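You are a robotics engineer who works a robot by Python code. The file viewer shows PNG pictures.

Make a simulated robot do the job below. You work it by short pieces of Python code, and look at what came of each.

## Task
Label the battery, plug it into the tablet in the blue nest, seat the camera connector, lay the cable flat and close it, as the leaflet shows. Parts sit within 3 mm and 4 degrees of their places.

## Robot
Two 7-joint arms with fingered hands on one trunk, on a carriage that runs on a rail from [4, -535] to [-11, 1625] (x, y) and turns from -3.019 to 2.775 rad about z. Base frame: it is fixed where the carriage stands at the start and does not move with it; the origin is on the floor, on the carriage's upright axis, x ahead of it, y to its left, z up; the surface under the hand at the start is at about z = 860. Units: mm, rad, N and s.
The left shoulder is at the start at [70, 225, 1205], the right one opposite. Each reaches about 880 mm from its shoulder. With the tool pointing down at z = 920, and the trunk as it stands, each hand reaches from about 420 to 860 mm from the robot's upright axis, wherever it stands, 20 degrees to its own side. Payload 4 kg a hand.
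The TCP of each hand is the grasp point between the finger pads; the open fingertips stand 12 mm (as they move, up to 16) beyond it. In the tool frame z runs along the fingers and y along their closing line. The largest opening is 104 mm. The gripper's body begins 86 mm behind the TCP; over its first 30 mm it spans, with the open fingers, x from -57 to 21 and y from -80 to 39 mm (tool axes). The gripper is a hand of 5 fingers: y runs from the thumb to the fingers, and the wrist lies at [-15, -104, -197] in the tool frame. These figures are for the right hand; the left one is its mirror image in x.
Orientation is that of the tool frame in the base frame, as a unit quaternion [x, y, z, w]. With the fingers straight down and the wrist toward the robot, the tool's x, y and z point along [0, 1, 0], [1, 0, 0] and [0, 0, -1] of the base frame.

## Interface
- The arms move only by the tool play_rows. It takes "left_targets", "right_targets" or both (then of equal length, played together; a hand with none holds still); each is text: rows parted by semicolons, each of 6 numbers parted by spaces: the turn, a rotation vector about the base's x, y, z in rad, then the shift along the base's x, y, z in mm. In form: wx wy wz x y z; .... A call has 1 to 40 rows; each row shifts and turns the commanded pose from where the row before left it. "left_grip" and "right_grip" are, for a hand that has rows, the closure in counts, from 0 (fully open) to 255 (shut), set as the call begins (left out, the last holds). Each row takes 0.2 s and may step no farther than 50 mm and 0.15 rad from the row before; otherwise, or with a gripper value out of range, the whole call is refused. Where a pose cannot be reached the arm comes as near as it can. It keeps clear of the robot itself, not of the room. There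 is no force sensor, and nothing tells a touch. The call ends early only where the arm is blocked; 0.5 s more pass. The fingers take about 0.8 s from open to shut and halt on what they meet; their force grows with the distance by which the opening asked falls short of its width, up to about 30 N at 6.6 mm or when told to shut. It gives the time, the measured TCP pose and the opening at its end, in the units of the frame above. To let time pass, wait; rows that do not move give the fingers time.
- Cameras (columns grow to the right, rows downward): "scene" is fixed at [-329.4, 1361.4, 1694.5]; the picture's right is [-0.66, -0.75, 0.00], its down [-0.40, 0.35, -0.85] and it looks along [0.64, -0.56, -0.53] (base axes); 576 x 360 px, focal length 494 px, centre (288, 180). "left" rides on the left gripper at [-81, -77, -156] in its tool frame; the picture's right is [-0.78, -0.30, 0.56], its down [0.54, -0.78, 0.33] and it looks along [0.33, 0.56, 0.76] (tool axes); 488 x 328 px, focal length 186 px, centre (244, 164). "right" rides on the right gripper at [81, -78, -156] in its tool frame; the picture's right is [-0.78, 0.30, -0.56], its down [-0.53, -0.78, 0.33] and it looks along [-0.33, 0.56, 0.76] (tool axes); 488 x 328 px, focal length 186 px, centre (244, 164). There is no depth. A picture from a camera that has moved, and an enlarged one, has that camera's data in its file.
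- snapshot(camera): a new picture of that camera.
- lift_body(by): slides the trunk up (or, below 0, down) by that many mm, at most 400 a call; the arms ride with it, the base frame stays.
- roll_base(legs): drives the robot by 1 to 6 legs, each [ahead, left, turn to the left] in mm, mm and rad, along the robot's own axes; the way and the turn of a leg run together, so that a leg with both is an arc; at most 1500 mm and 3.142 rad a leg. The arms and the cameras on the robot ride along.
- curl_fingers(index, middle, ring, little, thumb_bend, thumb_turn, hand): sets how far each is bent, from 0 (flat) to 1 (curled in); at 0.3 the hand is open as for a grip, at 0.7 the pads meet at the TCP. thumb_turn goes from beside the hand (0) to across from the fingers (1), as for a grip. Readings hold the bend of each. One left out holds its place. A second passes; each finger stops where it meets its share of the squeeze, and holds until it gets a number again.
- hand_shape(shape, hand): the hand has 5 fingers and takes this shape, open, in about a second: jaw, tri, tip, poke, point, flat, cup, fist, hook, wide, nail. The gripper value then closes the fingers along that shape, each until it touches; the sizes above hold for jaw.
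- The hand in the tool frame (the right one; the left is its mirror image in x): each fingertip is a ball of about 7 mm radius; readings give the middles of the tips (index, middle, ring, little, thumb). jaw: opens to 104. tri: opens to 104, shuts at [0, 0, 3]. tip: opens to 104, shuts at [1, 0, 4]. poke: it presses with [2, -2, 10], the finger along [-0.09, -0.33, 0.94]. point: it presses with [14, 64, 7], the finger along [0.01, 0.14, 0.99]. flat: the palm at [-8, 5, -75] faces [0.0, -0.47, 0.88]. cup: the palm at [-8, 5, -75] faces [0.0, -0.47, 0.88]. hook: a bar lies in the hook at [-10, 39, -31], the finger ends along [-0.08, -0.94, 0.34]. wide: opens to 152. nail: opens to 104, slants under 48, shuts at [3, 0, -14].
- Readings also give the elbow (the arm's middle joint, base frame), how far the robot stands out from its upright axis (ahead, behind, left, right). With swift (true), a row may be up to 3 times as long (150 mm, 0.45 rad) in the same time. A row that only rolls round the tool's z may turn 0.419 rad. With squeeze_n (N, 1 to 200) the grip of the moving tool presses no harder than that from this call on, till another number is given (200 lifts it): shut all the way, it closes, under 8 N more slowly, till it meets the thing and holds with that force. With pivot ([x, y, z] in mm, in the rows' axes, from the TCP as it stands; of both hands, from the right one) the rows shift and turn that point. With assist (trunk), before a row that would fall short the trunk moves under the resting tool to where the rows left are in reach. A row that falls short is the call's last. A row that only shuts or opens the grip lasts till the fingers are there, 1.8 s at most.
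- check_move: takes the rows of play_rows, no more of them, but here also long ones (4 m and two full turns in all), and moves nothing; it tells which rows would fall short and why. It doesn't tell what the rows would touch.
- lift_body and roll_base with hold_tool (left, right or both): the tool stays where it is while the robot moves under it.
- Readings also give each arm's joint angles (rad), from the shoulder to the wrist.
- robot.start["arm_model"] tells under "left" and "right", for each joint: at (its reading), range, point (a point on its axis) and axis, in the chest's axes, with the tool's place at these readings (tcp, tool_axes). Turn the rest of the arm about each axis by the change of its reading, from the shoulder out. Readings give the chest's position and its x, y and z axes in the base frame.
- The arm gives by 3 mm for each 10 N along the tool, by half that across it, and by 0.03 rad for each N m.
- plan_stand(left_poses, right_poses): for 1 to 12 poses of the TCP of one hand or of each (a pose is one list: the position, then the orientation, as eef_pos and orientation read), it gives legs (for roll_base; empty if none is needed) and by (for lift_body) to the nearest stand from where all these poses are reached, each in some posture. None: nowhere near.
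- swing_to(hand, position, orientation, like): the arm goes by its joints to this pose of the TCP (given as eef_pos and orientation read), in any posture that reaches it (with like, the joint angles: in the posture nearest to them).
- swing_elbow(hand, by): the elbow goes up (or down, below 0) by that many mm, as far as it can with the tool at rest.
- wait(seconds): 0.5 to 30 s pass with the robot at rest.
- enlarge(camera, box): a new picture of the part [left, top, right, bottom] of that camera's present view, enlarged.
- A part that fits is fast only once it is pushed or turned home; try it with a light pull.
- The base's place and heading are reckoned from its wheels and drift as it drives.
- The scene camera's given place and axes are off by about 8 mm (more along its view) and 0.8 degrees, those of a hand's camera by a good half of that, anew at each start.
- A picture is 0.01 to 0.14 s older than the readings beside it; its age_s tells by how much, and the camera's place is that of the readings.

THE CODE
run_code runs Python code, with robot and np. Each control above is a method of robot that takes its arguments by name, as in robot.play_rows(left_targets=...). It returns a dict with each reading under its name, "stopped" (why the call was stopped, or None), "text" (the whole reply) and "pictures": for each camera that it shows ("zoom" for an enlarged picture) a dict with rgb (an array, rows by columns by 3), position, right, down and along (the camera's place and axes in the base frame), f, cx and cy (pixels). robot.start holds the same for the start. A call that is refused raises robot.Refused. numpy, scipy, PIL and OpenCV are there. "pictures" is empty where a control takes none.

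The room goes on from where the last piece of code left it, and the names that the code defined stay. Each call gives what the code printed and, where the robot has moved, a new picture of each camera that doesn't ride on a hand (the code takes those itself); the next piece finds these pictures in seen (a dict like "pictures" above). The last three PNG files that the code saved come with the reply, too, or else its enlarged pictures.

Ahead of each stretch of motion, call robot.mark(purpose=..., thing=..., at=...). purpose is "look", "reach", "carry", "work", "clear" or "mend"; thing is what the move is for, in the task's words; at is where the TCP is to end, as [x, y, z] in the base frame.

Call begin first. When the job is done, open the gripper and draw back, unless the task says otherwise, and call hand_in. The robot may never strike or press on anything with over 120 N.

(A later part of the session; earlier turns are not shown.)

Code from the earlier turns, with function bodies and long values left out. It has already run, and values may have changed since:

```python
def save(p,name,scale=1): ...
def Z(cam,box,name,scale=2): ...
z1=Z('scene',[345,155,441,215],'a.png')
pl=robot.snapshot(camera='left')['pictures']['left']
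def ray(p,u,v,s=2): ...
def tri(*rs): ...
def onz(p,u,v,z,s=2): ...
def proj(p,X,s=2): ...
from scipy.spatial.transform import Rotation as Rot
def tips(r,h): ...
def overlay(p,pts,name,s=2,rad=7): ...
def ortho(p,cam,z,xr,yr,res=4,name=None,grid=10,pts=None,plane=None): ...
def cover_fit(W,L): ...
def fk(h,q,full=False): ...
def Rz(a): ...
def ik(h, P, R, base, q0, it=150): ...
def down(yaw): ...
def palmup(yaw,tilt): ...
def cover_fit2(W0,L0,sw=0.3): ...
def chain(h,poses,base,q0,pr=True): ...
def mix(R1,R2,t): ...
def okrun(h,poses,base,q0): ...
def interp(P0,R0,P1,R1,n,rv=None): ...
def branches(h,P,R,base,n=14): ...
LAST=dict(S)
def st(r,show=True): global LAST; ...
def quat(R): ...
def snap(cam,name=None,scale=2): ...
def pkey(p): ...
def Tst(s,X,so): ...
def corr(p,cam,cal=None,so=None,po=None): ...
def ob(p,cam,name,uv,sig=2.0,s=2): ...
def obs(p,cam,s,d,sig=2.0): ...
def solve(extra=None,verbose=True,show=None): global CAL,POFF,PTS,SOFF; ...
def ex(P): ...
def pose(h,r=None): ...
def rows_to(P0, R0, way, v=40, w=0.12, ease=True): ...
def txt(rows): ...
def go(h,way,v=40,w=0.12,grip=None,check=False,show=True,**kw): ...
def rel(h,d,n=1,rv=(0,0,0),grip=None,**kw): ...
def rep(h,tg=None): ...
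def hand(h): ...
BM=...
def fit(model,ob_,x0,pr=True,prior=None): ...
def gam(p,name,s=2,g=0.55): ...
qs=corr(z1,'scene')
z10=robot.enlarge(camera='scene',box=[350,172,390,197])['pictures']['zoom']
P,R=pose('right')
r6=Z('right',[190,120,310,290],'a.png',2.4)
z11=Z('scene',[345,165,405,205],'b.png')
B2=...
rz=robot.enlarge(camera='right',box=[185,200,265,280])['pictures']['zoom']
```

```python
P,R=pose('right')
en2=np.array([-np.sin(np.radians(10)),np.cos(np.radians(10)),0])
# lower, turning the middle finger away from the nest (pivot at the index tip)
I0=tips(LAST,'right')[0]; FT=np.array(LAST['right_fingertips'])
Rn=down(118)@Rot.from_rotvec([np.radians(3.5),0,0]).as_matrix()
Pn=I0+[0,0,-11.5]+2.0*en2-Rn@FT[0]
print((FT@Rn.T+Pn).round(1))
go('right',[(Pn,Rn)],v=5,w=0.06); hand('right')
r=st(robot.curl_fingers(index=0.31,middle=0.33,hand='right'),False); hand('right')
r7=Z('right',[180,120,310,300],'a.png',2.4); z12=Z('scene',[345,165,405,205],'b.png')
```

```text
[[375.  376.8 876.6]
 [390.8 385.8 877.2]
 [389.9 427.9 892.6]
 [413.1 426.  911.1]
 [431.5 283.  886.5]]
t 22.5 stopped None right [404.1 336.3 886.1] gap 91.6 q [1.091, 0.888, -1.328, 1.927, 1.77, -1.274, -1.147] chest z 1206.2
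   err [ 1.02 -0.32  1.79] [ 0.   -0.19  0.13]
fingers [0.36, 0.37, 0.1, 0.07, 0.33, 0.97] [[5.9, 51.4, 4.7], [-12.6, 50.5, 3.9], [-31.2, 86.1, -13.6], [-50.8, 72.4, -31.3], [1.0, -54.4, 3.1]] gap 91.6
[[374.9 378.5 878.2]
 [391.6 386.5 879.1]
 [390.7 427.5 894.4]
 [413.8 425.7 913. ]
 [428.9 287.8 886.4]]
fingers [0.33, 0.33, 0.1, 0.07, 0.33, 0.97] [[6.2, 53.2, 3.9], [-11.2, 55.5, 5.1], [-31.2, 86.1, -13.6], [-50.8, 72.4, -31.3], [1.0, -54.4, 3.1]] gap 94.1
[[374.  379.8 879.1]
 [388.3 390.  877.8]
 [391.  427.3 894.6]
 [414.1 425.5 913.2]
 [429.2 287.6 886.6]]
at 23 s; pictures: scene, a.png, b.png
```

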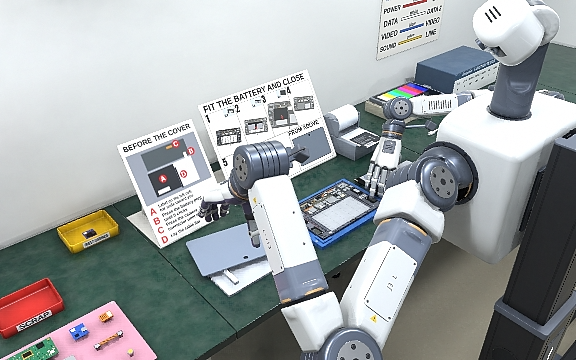

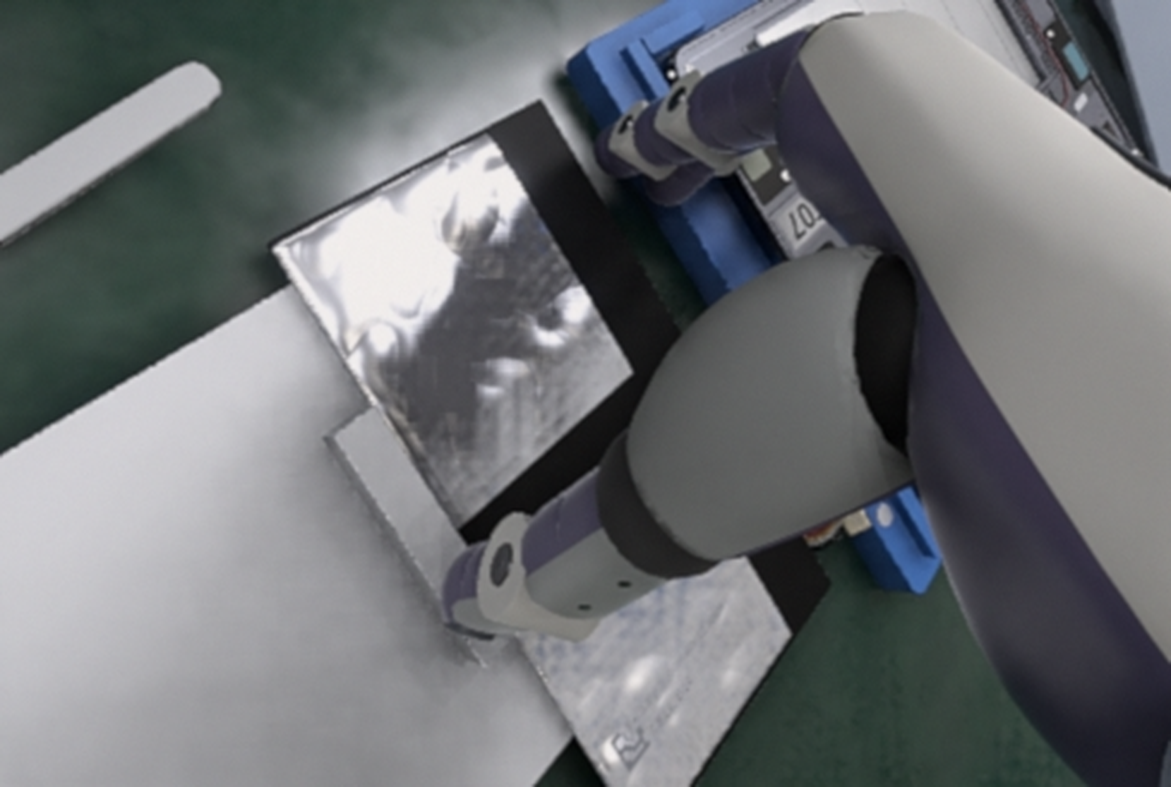

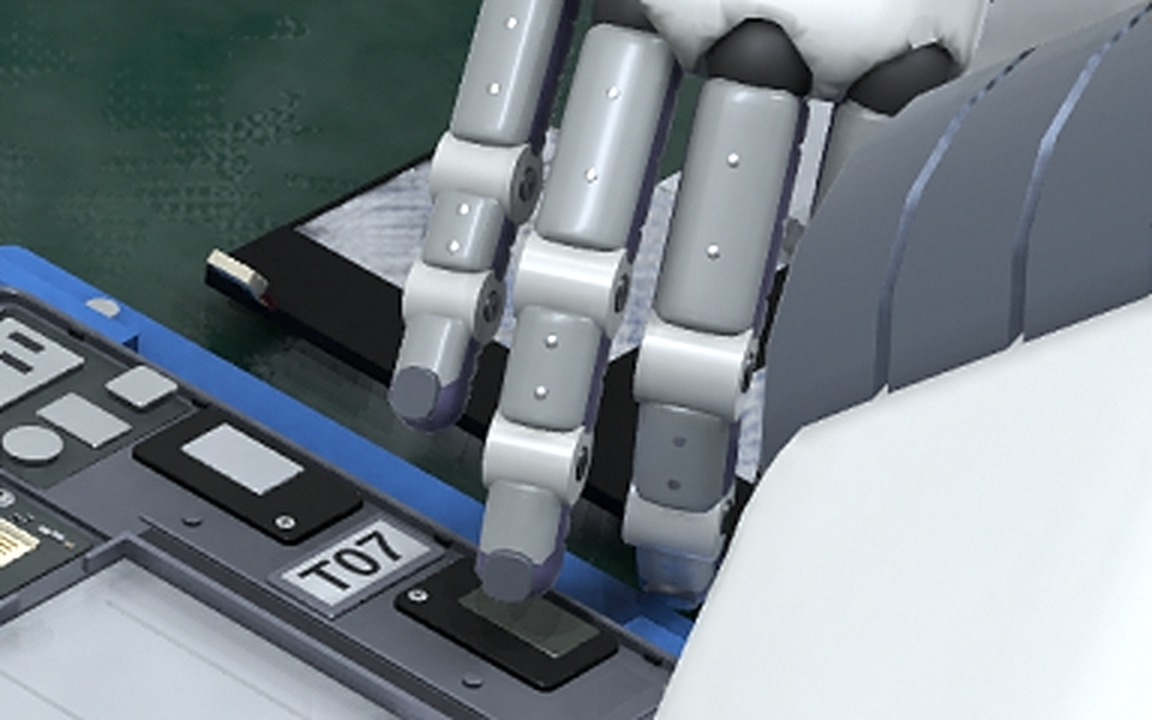

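```python
B3=fit(BM,[(corr(r7,'right'),2.4,{'TR':(267,246),'BR':(541,99),'T4':(635,372),'T2':(459,529),'BL':(830,586),'CL':(792,634),'CR':(487,132)}),(corr(z12,'scene'),2,{'CL':(297,229)})],([422,335,870],Rz(0.1)))
for n in ['BL','BR','TR','TL']: print(n,B3[0]+B3[1]@BM[n])
print((tips(LAST,'right')-B3[0])@B3[1])
ortho(r7,'right',868.6,(320,520),(260,420),5,'a.png')
z13=robot.enlarge(camera='scene',box=[340,160,430,215])['pictures']['zoom']; gam(z13,'b.png',2,0.7)
```

```text
c [427.54 332.77 869.48] ypr [-0.08  0.08 -0.59] res px [ 2. -4. -2. -0. -1.  1. -4.  8.  3. -2.  2.  1.  1.  0.  0.  2.]
BL [505.3  372.66 868.97]
BR [349.9  372.88 869.17]
TR [349.79 292.89 870.  ]
TL [505.19 292.67 869.79]
[[-53.59  46.84   9.99]
 [-39.3   57.04   8.83]
 [-36.74  94.24  26.02]
 [-13.6   92.22  44.61]
 [  1.71 -45.37  16.66]]
at 23 s; pictures: a.png, b.png
```

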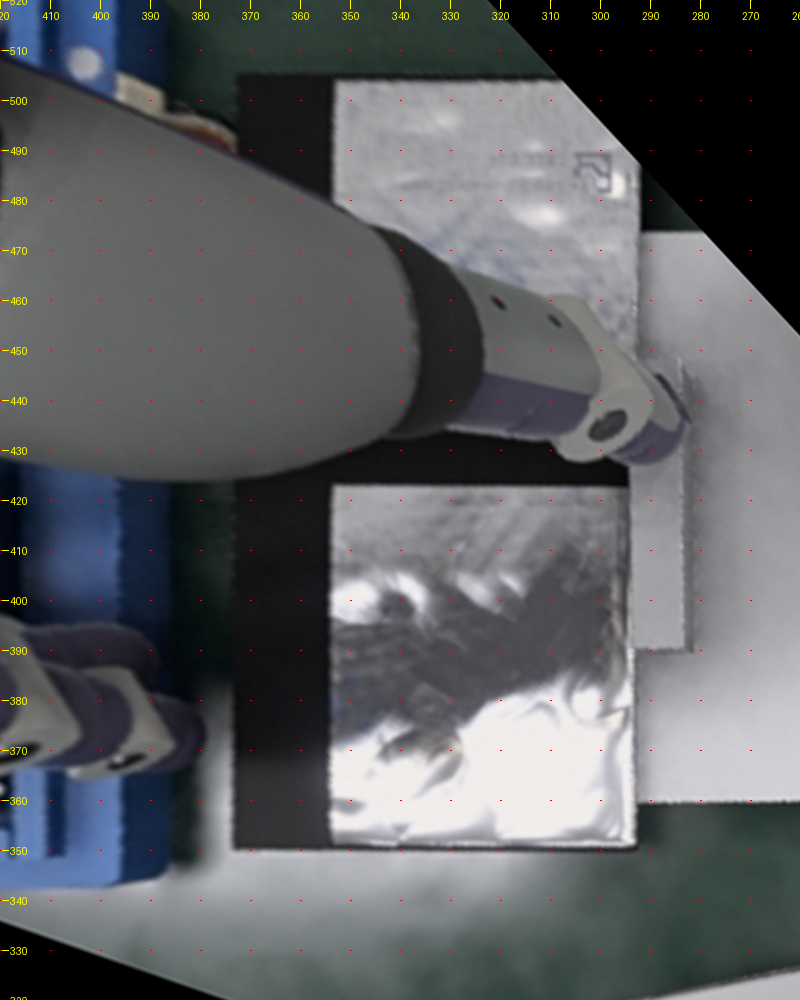

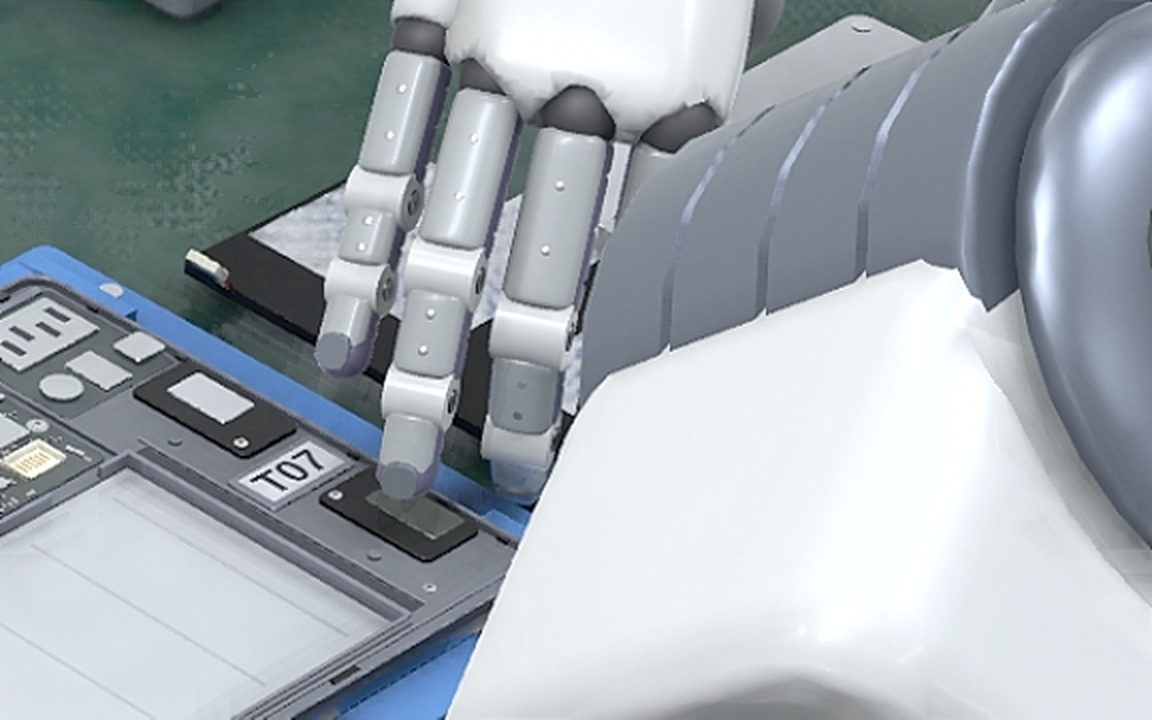

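```python
robot.mark(purpose='mend',thing='battery',at=[438,259,887])
FT=np.array(LAST['right_fingertips']); P,R=pose('right')
Rd=down(90)@Rot.from_rotvec([np.radians(8),0,0]).as_matrix()
m=(FT[0]+FT[1])/2
Pd=np.array([441,313,877.5])-Rd@m
print(Pd,(FT@Rd.T+Pd).round(1))
go('right',[(P+[0,-4,10],mix(R,Rd,0.1)),(Pd+[0,4,9],Rd),(Pd,Rd)],v=[12,30,7],w=0.12); hand('right')
P0,_=pose('right'); rel('right',[0,0,-3],2); print(pose('right')[0]-P0); hand('right')
```

```text
[438.5  259.81 889.52] [[432.3 311.9 878.3]
 [449.7 314.1 876.7]
 [469.7 347.  891. ]
 [489.3 335.9 910.4]
 [437.5 205.5 894. ]]
t 25.5 stopped None right [437.4 259.9 889.9] gap 93.2 q [1.089, 1.093, -1.311, 1.936, 1.682, -1.129, -0.848] chest z 1206.9
   err [-1.1   0.09  0.38] [0.2  0.02 0.23]
fingers [0.33, 0.33, 0.1, 0.07, 0.33, 0.97] [[5.7, 52.7, 5.0], [-11.2, 55.5, 5.1], [-31.2, 86.1, -13.6], [-50.8, 72.4, -31.3], [1.0, -54.4, 3.1]] gap 93.2
[[431.5 311.4 877.8]
 [448.4 314.2 877.3]
 [468.3 347.2 891.7]
 [487.9 336.1 911.1]
 [436.6 205.6 894.2]]
t 26.3 stopped None right [436.9 260.9 888.1] gap 93.5 q [1.084, 1.093, -1.309, 1.934, 1.686, -1.121, -0.857] chest z 1207.0
[-0.5  1.  -1.8]
fingers [0.33, 0.34, 0.1, 0.07, 0.33, 0.97] [[5.7, 52.7, 5.0], [-11.1, 54.0, 4.8], [-31.2, 86.1, -13.6], [-50.8, 72.4, -31.3], [1.0, -54.4, 3.1]] gap 93.5
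[[431.  312.5 876.4]
 [447.8 313.9 876.5]
 [467.7 348.2 890.7]
 [487.3 336.9 910.1]
 [436.1 206.5 892. ]]
at 26 s; pictures: scene
```

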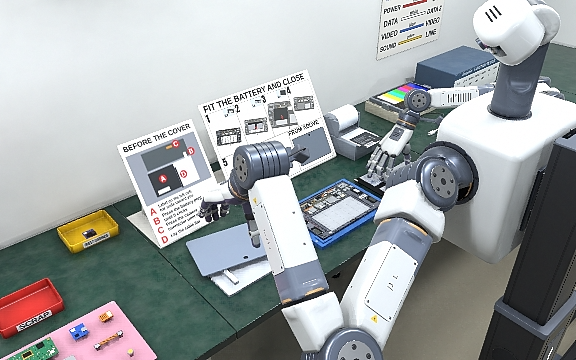

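```python
rel('right',[-30,0,-0.5],4); hand('right')
r8=Z('right',[180,60,350,240],'a.png',2.4); ortho(r8,'right',869.2,(280,520),(250,420),4,'b.png');
```

```text
t 27.6 stopped None right [409.3 259.7 887.8] gap 94.7 q [1.054, 1.157, -1.311, 2.039, 1.658, -1.087, -0.806] chest z 1206.9
fingers [0.33, 0.3, 0.1, 0.07, 0.33, 0.97] [[5.2, 52.6, 4.1], [-12.1, 59.4, 3.1], [-31.2, 86.1, -13.6], [-50.8, 72.4, -31.3], [0.4, -56.2, 2.6]] gap 94.7
[[404.4 311.4 876.9]
 [421.8 318.1 877.1]
 [441.  346.7 890.2]
 [460.5 335.2 909.6]
 [408.6 203.6 892.5]]
at 28 s; pictures: scene, a.png, b.png
```

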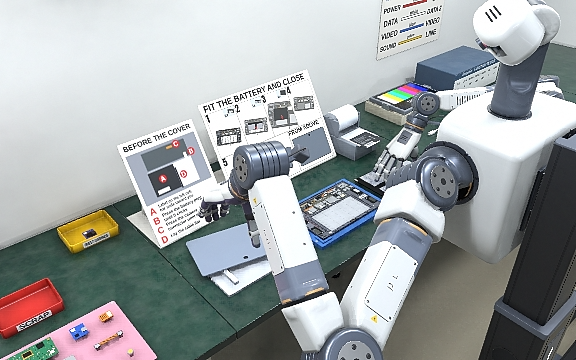

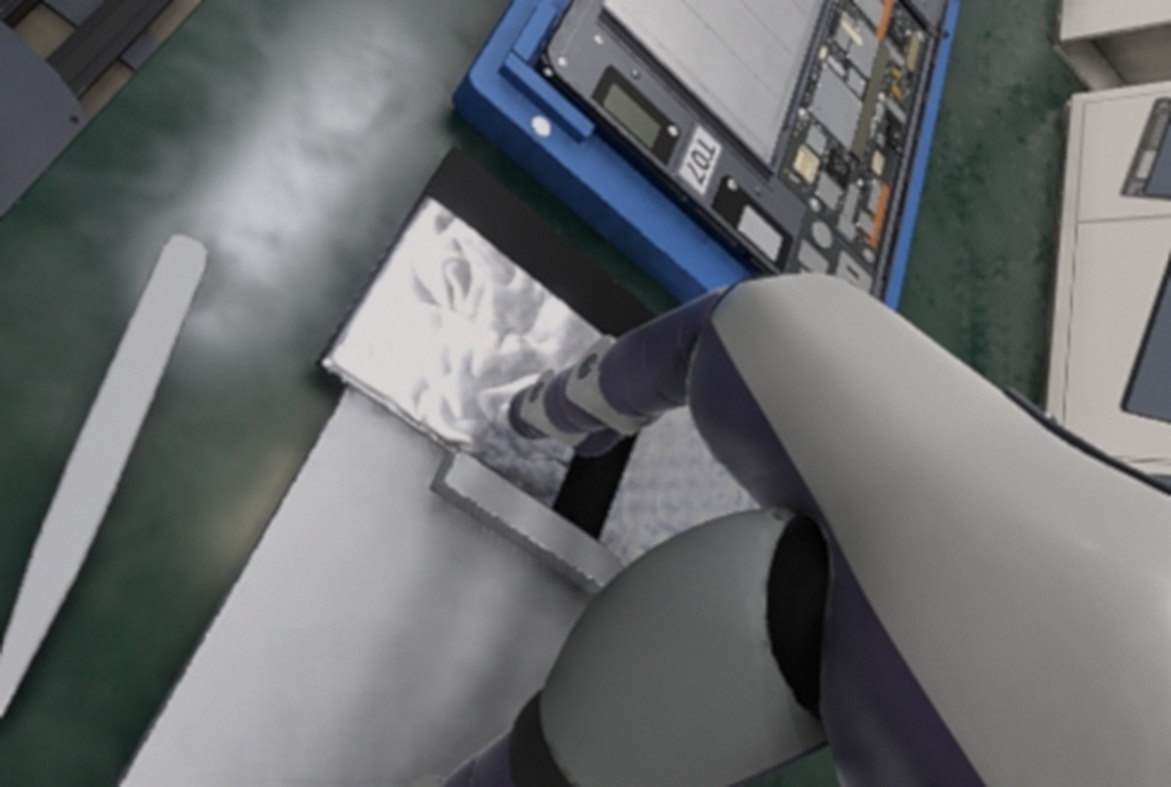

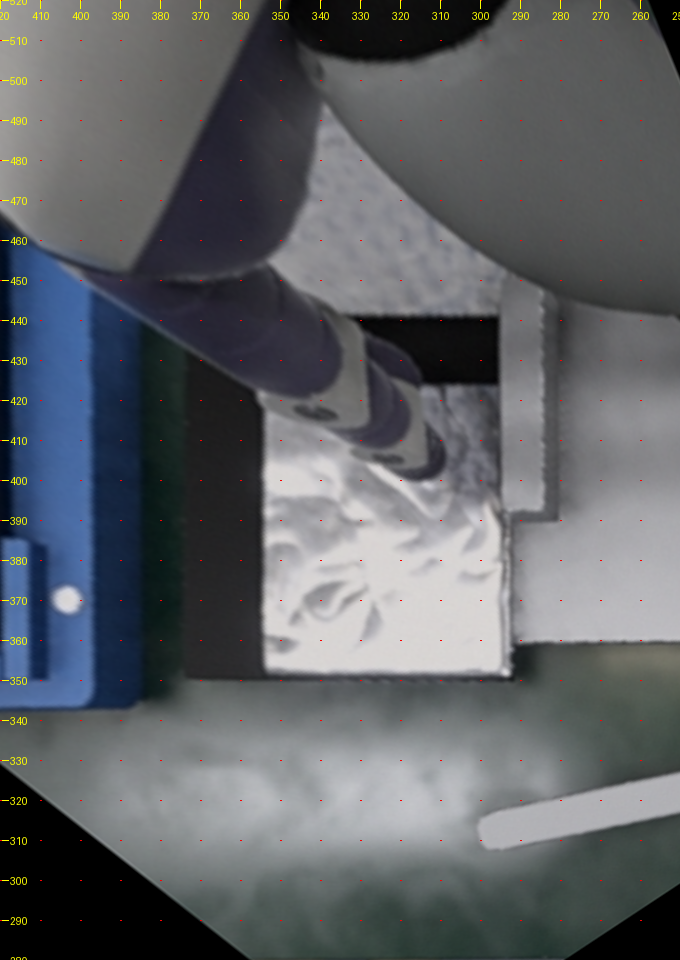

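```python
robot.mark(purpose='mend',thing='battery',at=[476,334,872])
P,R=pose('right')
Rg=down(103.4)@Rot.from_rotvec([-np.radians(0.3),0,0]).as_matrix()
FTn=np.array([[6,51.6,4.2],[-11.5,47.3,3.9],[-32,100,-25],[-51,75,-33],[1.2,-53.2,2.8]])
Pg=np.array([487.5,281.5,869.3])-Rg@FTn[4]; print(Pg,(FTn@Rg.T+Pg).round(1))
go('right',[(P+[3,3,14],mix(R,Rg,0.1)),(Pg+[0,0,22],Rg)],v=[12,35])
r=st(robot.curl_fingers(index=0.35,middle=0.39,ring=0.0,little=0.05,thumb_bend=0.35,hand='right'),False); hand('right')
r9=robot.enlarge(camera='right',box=[170,110,340,300])['pictures']['zoom']; overlay(corr(r9,'right'),tips(LAST,'right'),'a.png',2.4)
ortho(r9,'right',869.2,(340,530),(250,430),5,'b.png');
```

```text
[476.34 333.51 872.38] [[458.5 382.3 868.4]
 [476.6 382.2 868.7]
 [484.3 438.1 897.9]
 [508.6 418.1 905.8]
 [487.5 281.5 869.3]]
t 29.0 stopped None right [474.  333.9 890.5] gap 95.3 q [1.094, 0.836, -1.267, 1.709, 1.813, -1.227, -1.093] chest z 1206.9
   err [-2.34  0.39 -3.88] [-0.77  0.1   0.61]
fingers [0.33, 0.39, 0.0, 0.02, 0.33, 0.98] [[6.1, 54.4, 3.9], [-10.5, 48.3, 3.6], [-32.5, 98.7, -23.5], [-52.0, 74.7, -35.5], [0.9, -55.8, 2.1]] gap 95.5
[[455.4 385.5 886.2]
 [473.  383.6 886.5]
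 [482.3 438.  913.1]
 [507.  419.5 925.3]
 [486.9 279.8 888.8]]
0 576.4 179.5 24.9
1 615.3 227.9 24.7
2 769.0 108.3 23.2
3 836.7 190.0 25.0
4 445.9 594.7 34.5
at 30 s; pictures: scene, a.png, b.png
```

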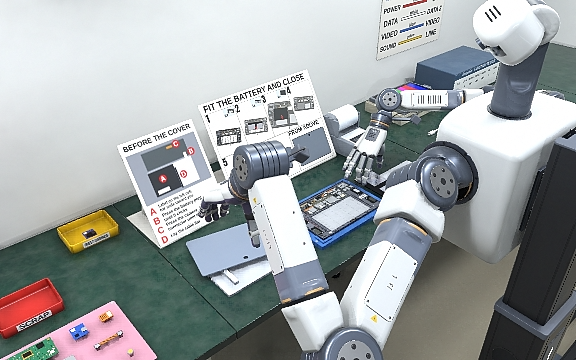

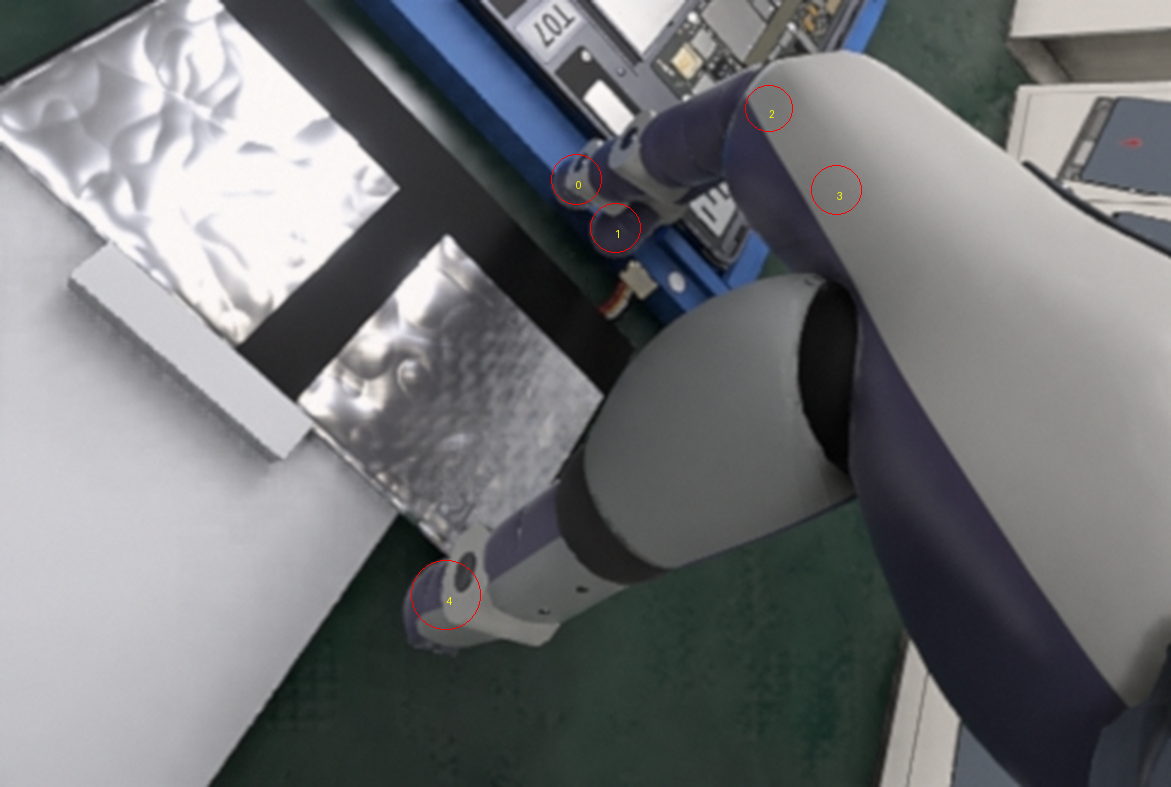

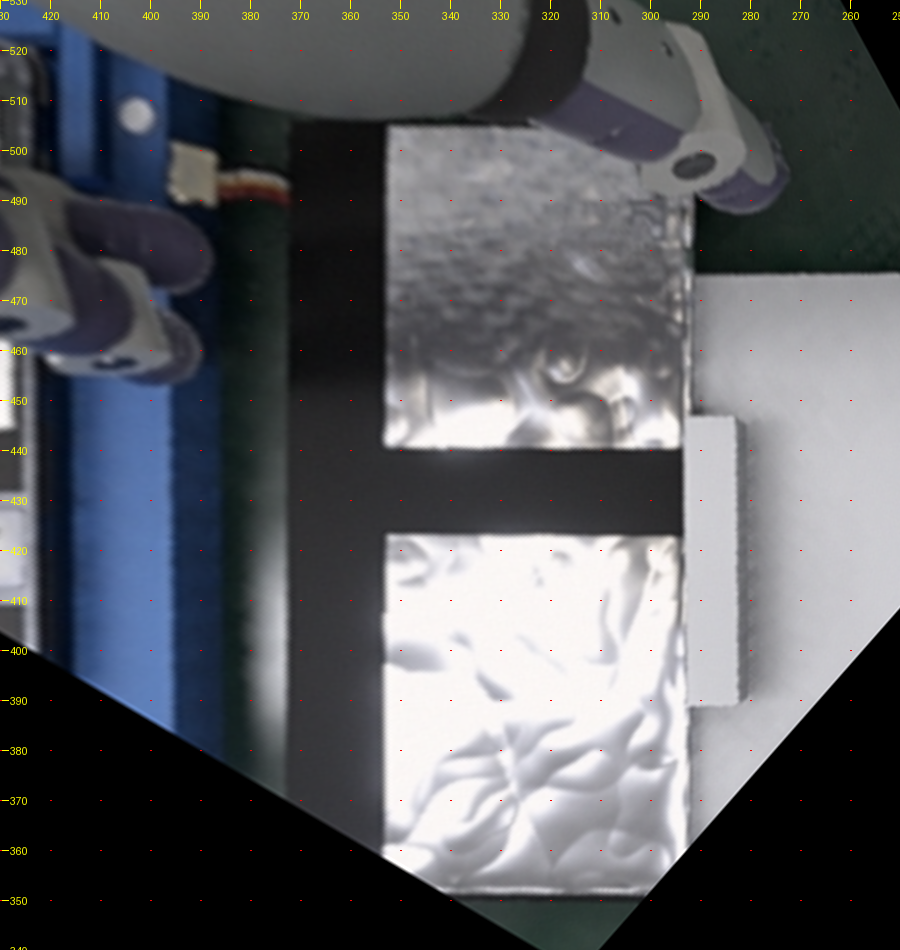

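```python
CMD={'left':pose('left'),'right':pose('right')}
def sync(h): CMD[h]=pose(h)
def play(rows,show=True,tg=None,**kw):
    # rows: dict hand -> list of rows
    n=max(len(v) for v in rows.values())
    for h in rows: rows[h]=list(rows[h])+[np.zeros(6)]*(n-len(rows[h]))
    r=st(robot.play_rows(**{h+'_targets':txt(v) for h,v in rows.items()},**kw),False)
    for h,v in rows.items():
        P,R=CMD[h]
        for x in v: P=P+x[3:]; R=Rot.from_rotvec(x[:3]).as_matrix()@R
        CMD[h]=(P,R)
        if show: rep(h,CMD[h])
    return r
def go(h,way,v=40,w=0.12,free=True,check=False,ease=True,**kw):
    if free and not check: sync(h)
    rows=rows_to(*(pose(h) if free else CMD[h]),way,v,w,ease)
    if check: return print(len(rows),robot.check_move(**{h+'_targets':txt(rows)})['text'])
    if 'grip' in kw: kw[h+'_grip']=kw.pop('grip')
    return play({h:rows},**kw)
def rel(h,d,n=1,rv=(0,0,0),**kw):
    if 'grip' in kw: kw[h+'_grip']=kw.pop('grip')
    return play({h:[np.r_[np.array(rv,float)/n,np.array(d,float)/n]]*n},**kw)
def curl(h,**kw):
    st(robot.curl_fingers(hand=h,**kw),False); hand(h)
FT=np.array(LAST['right_fingertips'])
Rg=down(103.4)@Rot.from_rotvec([-np.radians(0.4),0,0]).as_matrix()
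Pg=np.array([475.2,381.3,868.9])-Rg@FT[1]; print(Pg,(FT@Rg.T+Pg).round(1))
go('right',[(Pg+[0,0,11],Rg),(Pg,Rg)],v=6); hand('right')
r10=robot.enlarge(camera='right',box=[170,110,340,300])['pictures']['zoom']; overlay(corr(r10,'right'),tips(LAST,'right'),'a.png',2.4)
z14=robot.enlarge(camera='scene',box=[340,160,400,200])['pictures']['zoom']; gam(z14,'b.png',2,0.7)
```

```text
[476.18 331.86 872.16] [[457.6 383.4 868.6]
 [475.2 381.3 868.9]
 [485.  435.2 896.4]
 [509.5 416.3 908.2]
 [488.2 277.4 869.7]]
t 31.7 stopped None right [476.5 332.2 872.6] gap 98.4 q [1.075, 0.836, -1.292, 1.681, 1.82, -1.187, -1.131] chest z 1206.5
   err [0.32 0.34 0.44] [-0.19  0.16 -0.07]
fingers [0.31, 0.39, 0.0, 0.05, 0.33, 0.98] [[6.4, 57.1, 3.3], [-10.5, 48.3, 3.6], [-32.5, 98.7, -23.5], [-51.2, 72.0, -33.1], [0.9, -55.8, 2.1]] gap 98.4
[[457.1 386.3 869.6]
 [475.6 381.6 869.2]
 [485.5 435.7 896.4]
 [509.9 413.9 905.8]
 [488.5 277.7 870.3]]
0 579.2 169.4 24.9
1 615.0 226.6 24.8
2 769.3 107.1 23.3
3 827.0 197.7 25.0
4 444.2 594.0 34.6
at 32 s; pictures: scene, a.png, b.png
```

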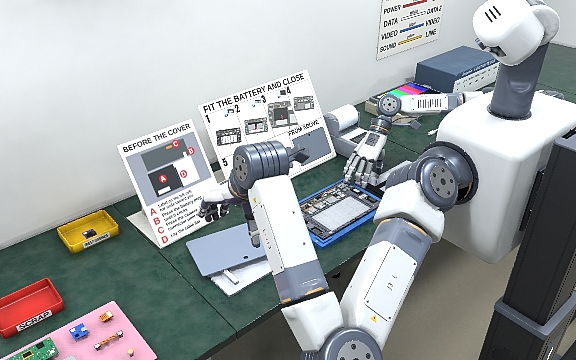

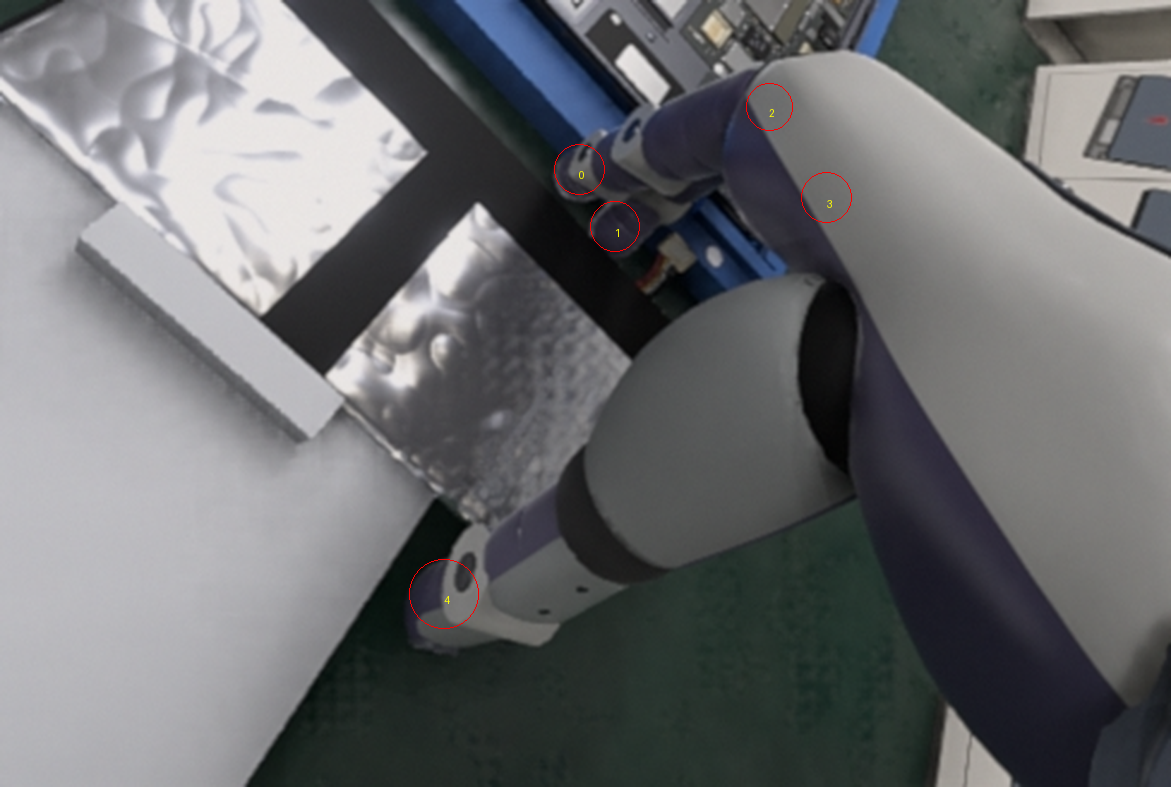

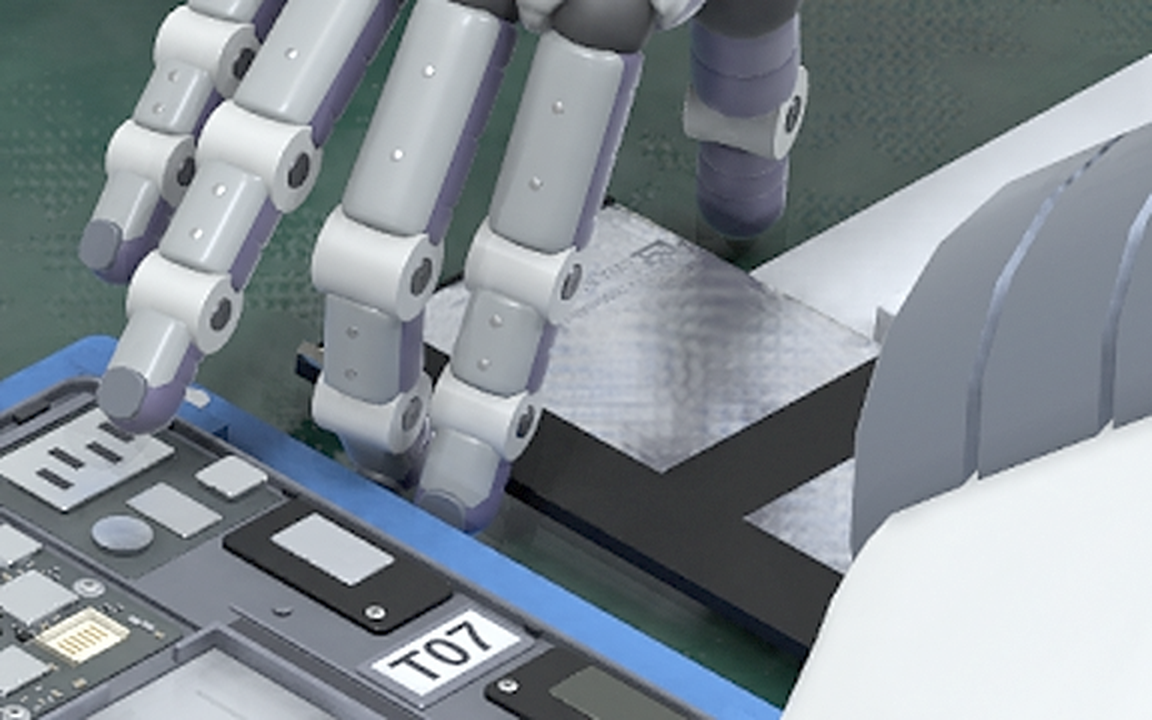

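```python
rel('right',[0,0,-0.5],1)
curl('right',index=0.48,middle=0.5,thumb_bend=0.5); rep('right',CMD['right'])
r11=robot.enlarge(camera='right',box=[170,110,340,300])['pictures']['zoom']; overlay(corr(r11,'right'),tips(LAST,'right'),'a.png',2.4)
z15=robot.enlarge(camera='scene',box=[340,160,400,200])['pictures']['zoom']; gam(z15,'b.png',2,0.7)
```

```text
t 32.3 stopped None right [478.  331.2 874.3] gap 100.4 q [1.075, 0.838, -1.292, 1.679, 1.82, -1.187, -1.133] chest z 1206.5
   err [ 1.82 -0.66  2.64] [-0.19  0.16 -0.07]
fingers [0.31, 0.44, 0.0, 0.05, 0.33, 0.97] [[6.5, 57.3, 2.5], [-11.4, 40.0, 3.8], [-32.5, 98.7, -23.5], [-51.2, 72.0, -33.1], [2.3, -55.5, 1.6]] gap 97.5
[[458.8 388.4 871.3]
 [480.2 375.8 869.8]
 [487.1 437.6 897.5]
 [511.6 415.9 906.9]
 [489.1 279.7 871.5]]
t 33.2 stopped None right [478.4 334.2 873.4] gap 97.5 q [1.073, 0.836, -1.29, 1.679, 1.82, -1.185, -1.133] chest z 1206.5
   err [2.22 2.34 1.74] [-0.06  0.06  0.04]
0 591.0 168.1 25.0
1 619.8 252.6 25.3
2 779.3 106.7 23.4
3 838.1 197.6 25.1
4 454.7 593.0 34.9
at 33 s; pictures: scene, a.png, b.png
```

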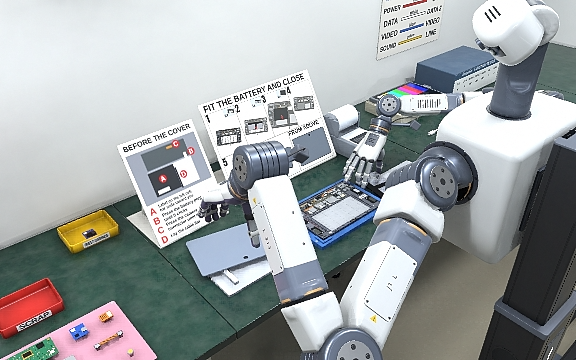

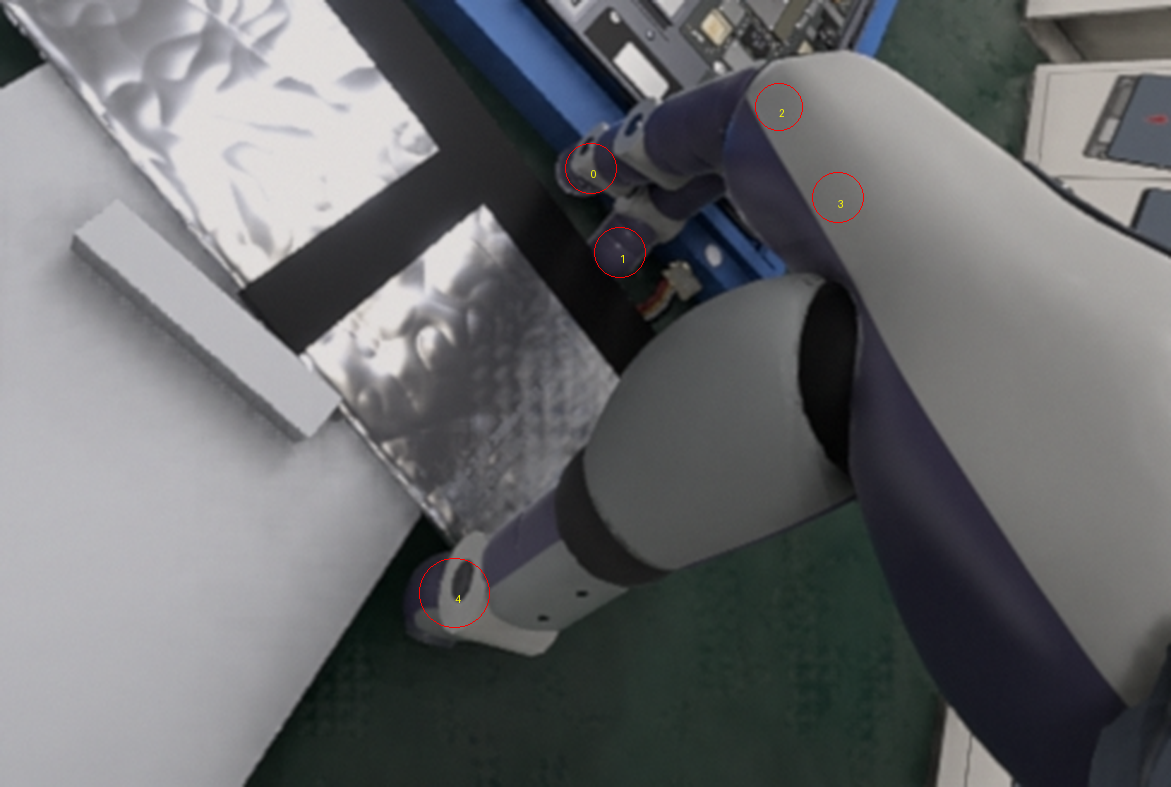

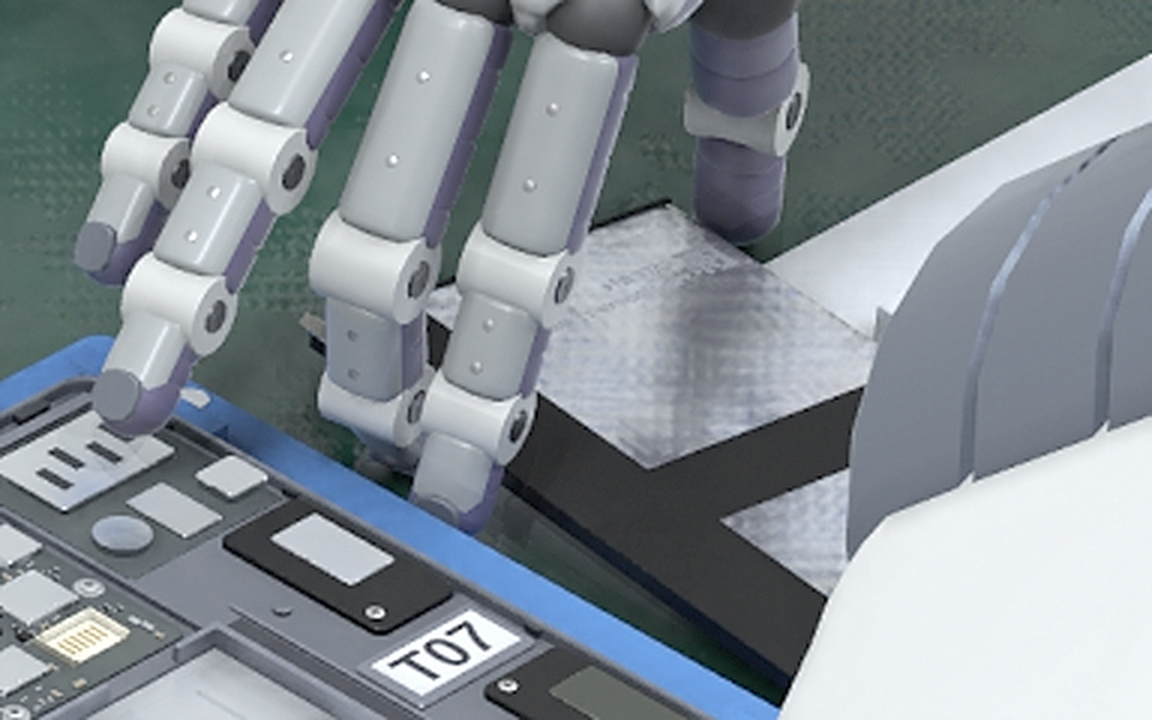

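```python
print(LAST['text'])
def fkpose(h,r=None):
    r=LAST if r is None else r
    p,R=fk(h,r[h+'_joint angles']); A=np.array(r['chest axes']).T
    return A@p+np.array(r['chest position']),A@R
print('fk',fkpose('right')[0],'cam',r11['position'],r10['position'])
P,R=pose('right'); print('cam in tool',R.T@(r11['position']-P))
rz=robot.enlarge(camera='right',box=[225,135,300,200])['pictures']['zoom']; gam(rz,'a.png',2.4,0.55)
rz=robot.enlarge(camera='right',box=[190,225,265,285])['pictures']['zoom']; gam(rz,'b.png',2.4,0.55)
```

```text
time_s: 33.2
left_eef_pos: [305.0, 945.1, 1100.3]
left_orientation: [0.708, 0.706, 0.001, -0.001]
left_finger_gap: 103.7
left_shape: jaw
left_bend: [0.3, 0.3, 0.3, 0.3, 0.3, 0.97]
left_fingertips: [[-5.4, 57.8, 2.8], [10.5, 59.1, 4.5], [27.7, 60.3, 0.3], [42.8, 56.3, -18.7], [-0.5, -58.9, 1.8]]
left_joint angles: [-0.735, 1.031, 1.431, 2.316, 1.517, -1.655, 0.208]
left_elbow: [-37.5, 1008.5, 1087.0]
right_eef_pos: [478.4, 334.2, 873.4]
right_orientation: [-0.117, 0.993, 0.003, -0.001]
right_finger_gap: 97.5
right_shape: fingers
right_bend: [0.31, 0.44, 0.0, 0.05, 0.33, 0.97]
right_fingertips: [[6.5, 57.3, 2.5], [-11.4, 40.0, 3.8], [-32.5, 98.7, -23.5], [-51.2, 72.0, -33.1], [2.3, -55.5, 1.6]]
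right_joint angles: [1.073, 0.836, -1.29, 1.679, 1.82, -1.185, -1.133]
right_elbow: [283.4, 16.2, 1096.3]
trunk travel left (down, up): [-700.0, 240.0]
robot x, y, heading: [-3.2, 479.8, -0.0]
stands out: [577.0, 228.0, 1365.0, 1237.0]
chest position: [-3.9, 482.2, 1206.5]
chest axes: [[1.0, -0.0006, -0.0003], [0.0006, 1.0, -0.0004], [0.0003, 0.0004, 1.0]]
fk [476.24 333.95 872.97] cam [ 417.3  238.6 1027. ] [ 417.6  237.5 1028.3]
cam in tool [  81.84  -77.83 -153.98]
at 33 s; pictures: a.png, b.png
```

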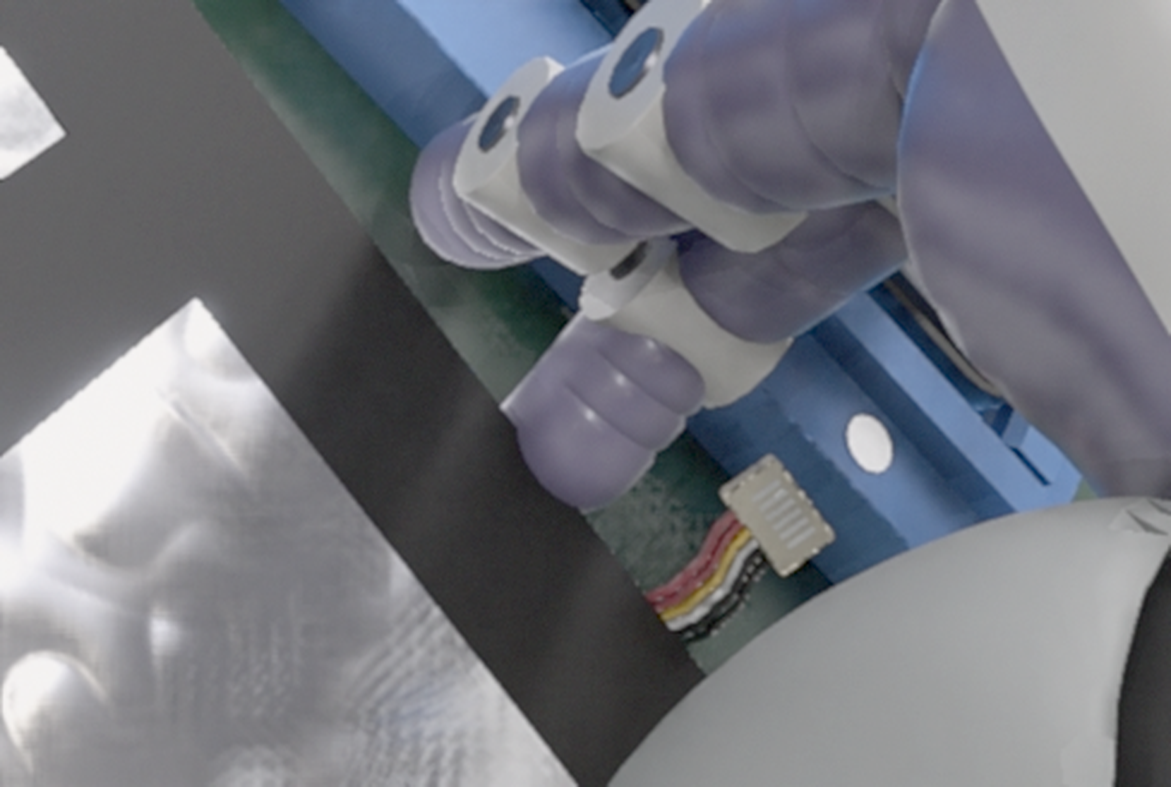

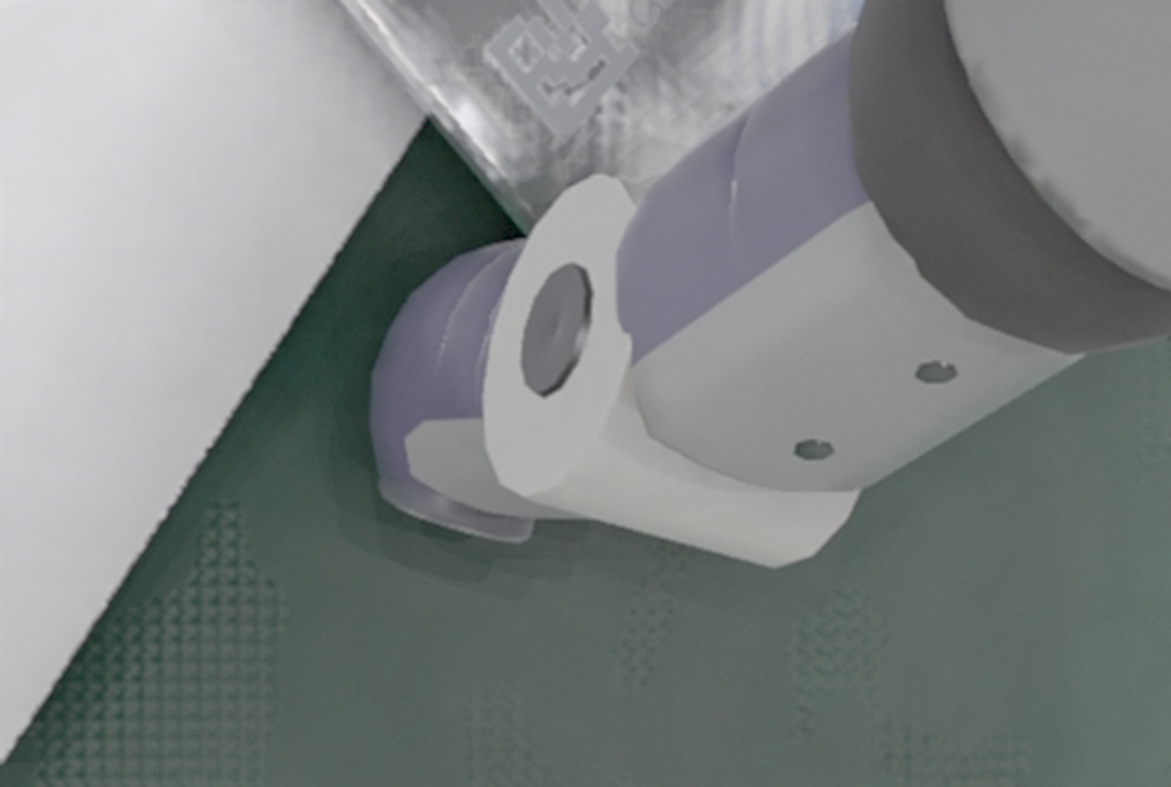

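```python
B4=fit(BM,[(corr(r11,'right'),2.4,{'T4':(440,150),'T3':(484,205),'T2':(240,292),'T1':(299,356)}),(corr(z15,'scene'),2,{'TL':(669,200),'T3':(653,468),'T4':(720,520)})],([427,335,869],Rz(-0.1)))
for n in ['BL','BR','TR','TL']: print(n,B4[0]+B4[1]@BM[n])
MC={'right':np.array([81,-78,-156.]),'left':np.array([-81,-77,-156.])}
def campose(h,p):
    # TCP from a hand picture's pose
    R=pose(h)[1]; return np.array(p['position'])-R@MC[h],R
Pc,Rc=campose('right',r11); FT=np.array(LAST['right_fingertips']); W=FT@Rc.T+Pc; print(Pc,W.round(1)); print((W-B4[0])@B4[1])
overlay(corr(z15,'scene'),W,'a.png')
```

```text
c [427.35 336.07 868.8 ] ypr [-8.17 -0.78  1.66] res px [ 1. -0.  0. -1.  1. -0. -2.  2.  0. -0. -1.  2.  0. -1.]
BL [509.92 364.6  871.03]
BR [356.11 386.69 868.9 ]
TR [344.78 307.53 866.58]
TL [498.58 285.45 868.71]
[477.53 334.18 871.38] [[457.9 388.4 869.2]
 [479.3 375.8 867.8]
 [486.3 437.6 895.5]
 [510.7 415.9 904.9]
 [488.2 279.7 869.4]]
[[ 22.79  56.14  -1.5 ]
 [ 45.78  46.61  -2.97]
 [ 44.25 109.58  22.88]
 [ 71.63  91.87  32.43]
 [ 68.24 -47.16   1.07]]
0 448.1 507.5 41.8
1 403.3 433.9 41.2
2 130.2 412.0 42.5
3 117.7 257.8 41.8
4 736.3 208.3 39.7
at 33 s; pictures: a.png
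```

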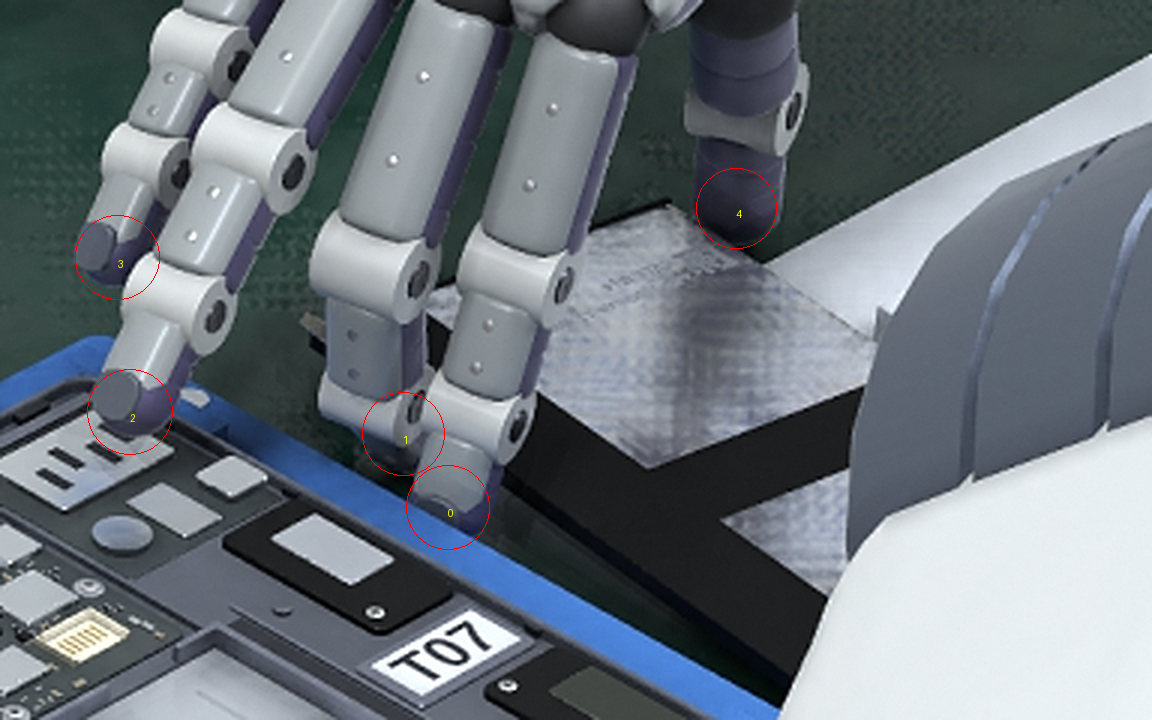

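```python
robot.mark(purpose='mend',thing='battery',at=[519,332,873])
P,R=CMD['right']; c0=B4[0]; c1=np.array([469,330.6,c0[2]+1.2]); dR=Rz(np.radians(4.17))
P1=c1+dR@(P-c0); print(P1-P,(c1+(W-c0)@dR.T).round(1))
Pm=P+np.array([14,-2.3,1.2])
go('right',[(Pm,R),(P1,dR@R)],v=9,free=False); hand('right')
r12=robot.enlarge(camera='right',box=[150,100,340,300])['pictures']['zoom']; gam(r12,'a.png',2.4,0.8)
z16=robot.enlarge(camera='scene',box=[335,158,405,202])['pictures']['zoom']; gam(z16,'b.png',2,0.7)
ortho(r12,'right',869.2,(380,570),(250,430),5,'c.png');
```

```text
[41.83 -1.9   1.2 ] [[495.7 385.  870.4]
 [517.9 374.  869. ]
 [520.4 436.1 896.7]
 [546.3 416.3 906.1]
 [533.8 278.8 870.6]]
t 34.8 stopped None right [518.6 330.2 874.8] gap 105.7 q [1.11, 0.728, -1.269, 1.464, 1.866, -1.299, -1.29] chest z 1206.5
   err [0.59 0.25 1.94] [0.26 0.21 0.04]
fingers [0.29, 0.52, 0.0, 0.05, 0.14, 0.98] [[7.4, 58.9, 2.5], [-7.9, 30.4, 2.4], [-32.5, 98.7, -23.5], [-51.2, 72.0, -33.1], [-0.4, -62.0, 0.5]] gap 105.7
[[493.7 384.1 873.1]
 [516.9 361.6 872.8]
 [519.9 433.8 899.5]
 [545.8 413.9 908.7]
 [537.7 271.2 873.5]]
at 35 s; pictures: scene, a.png, b.png, c.png
```

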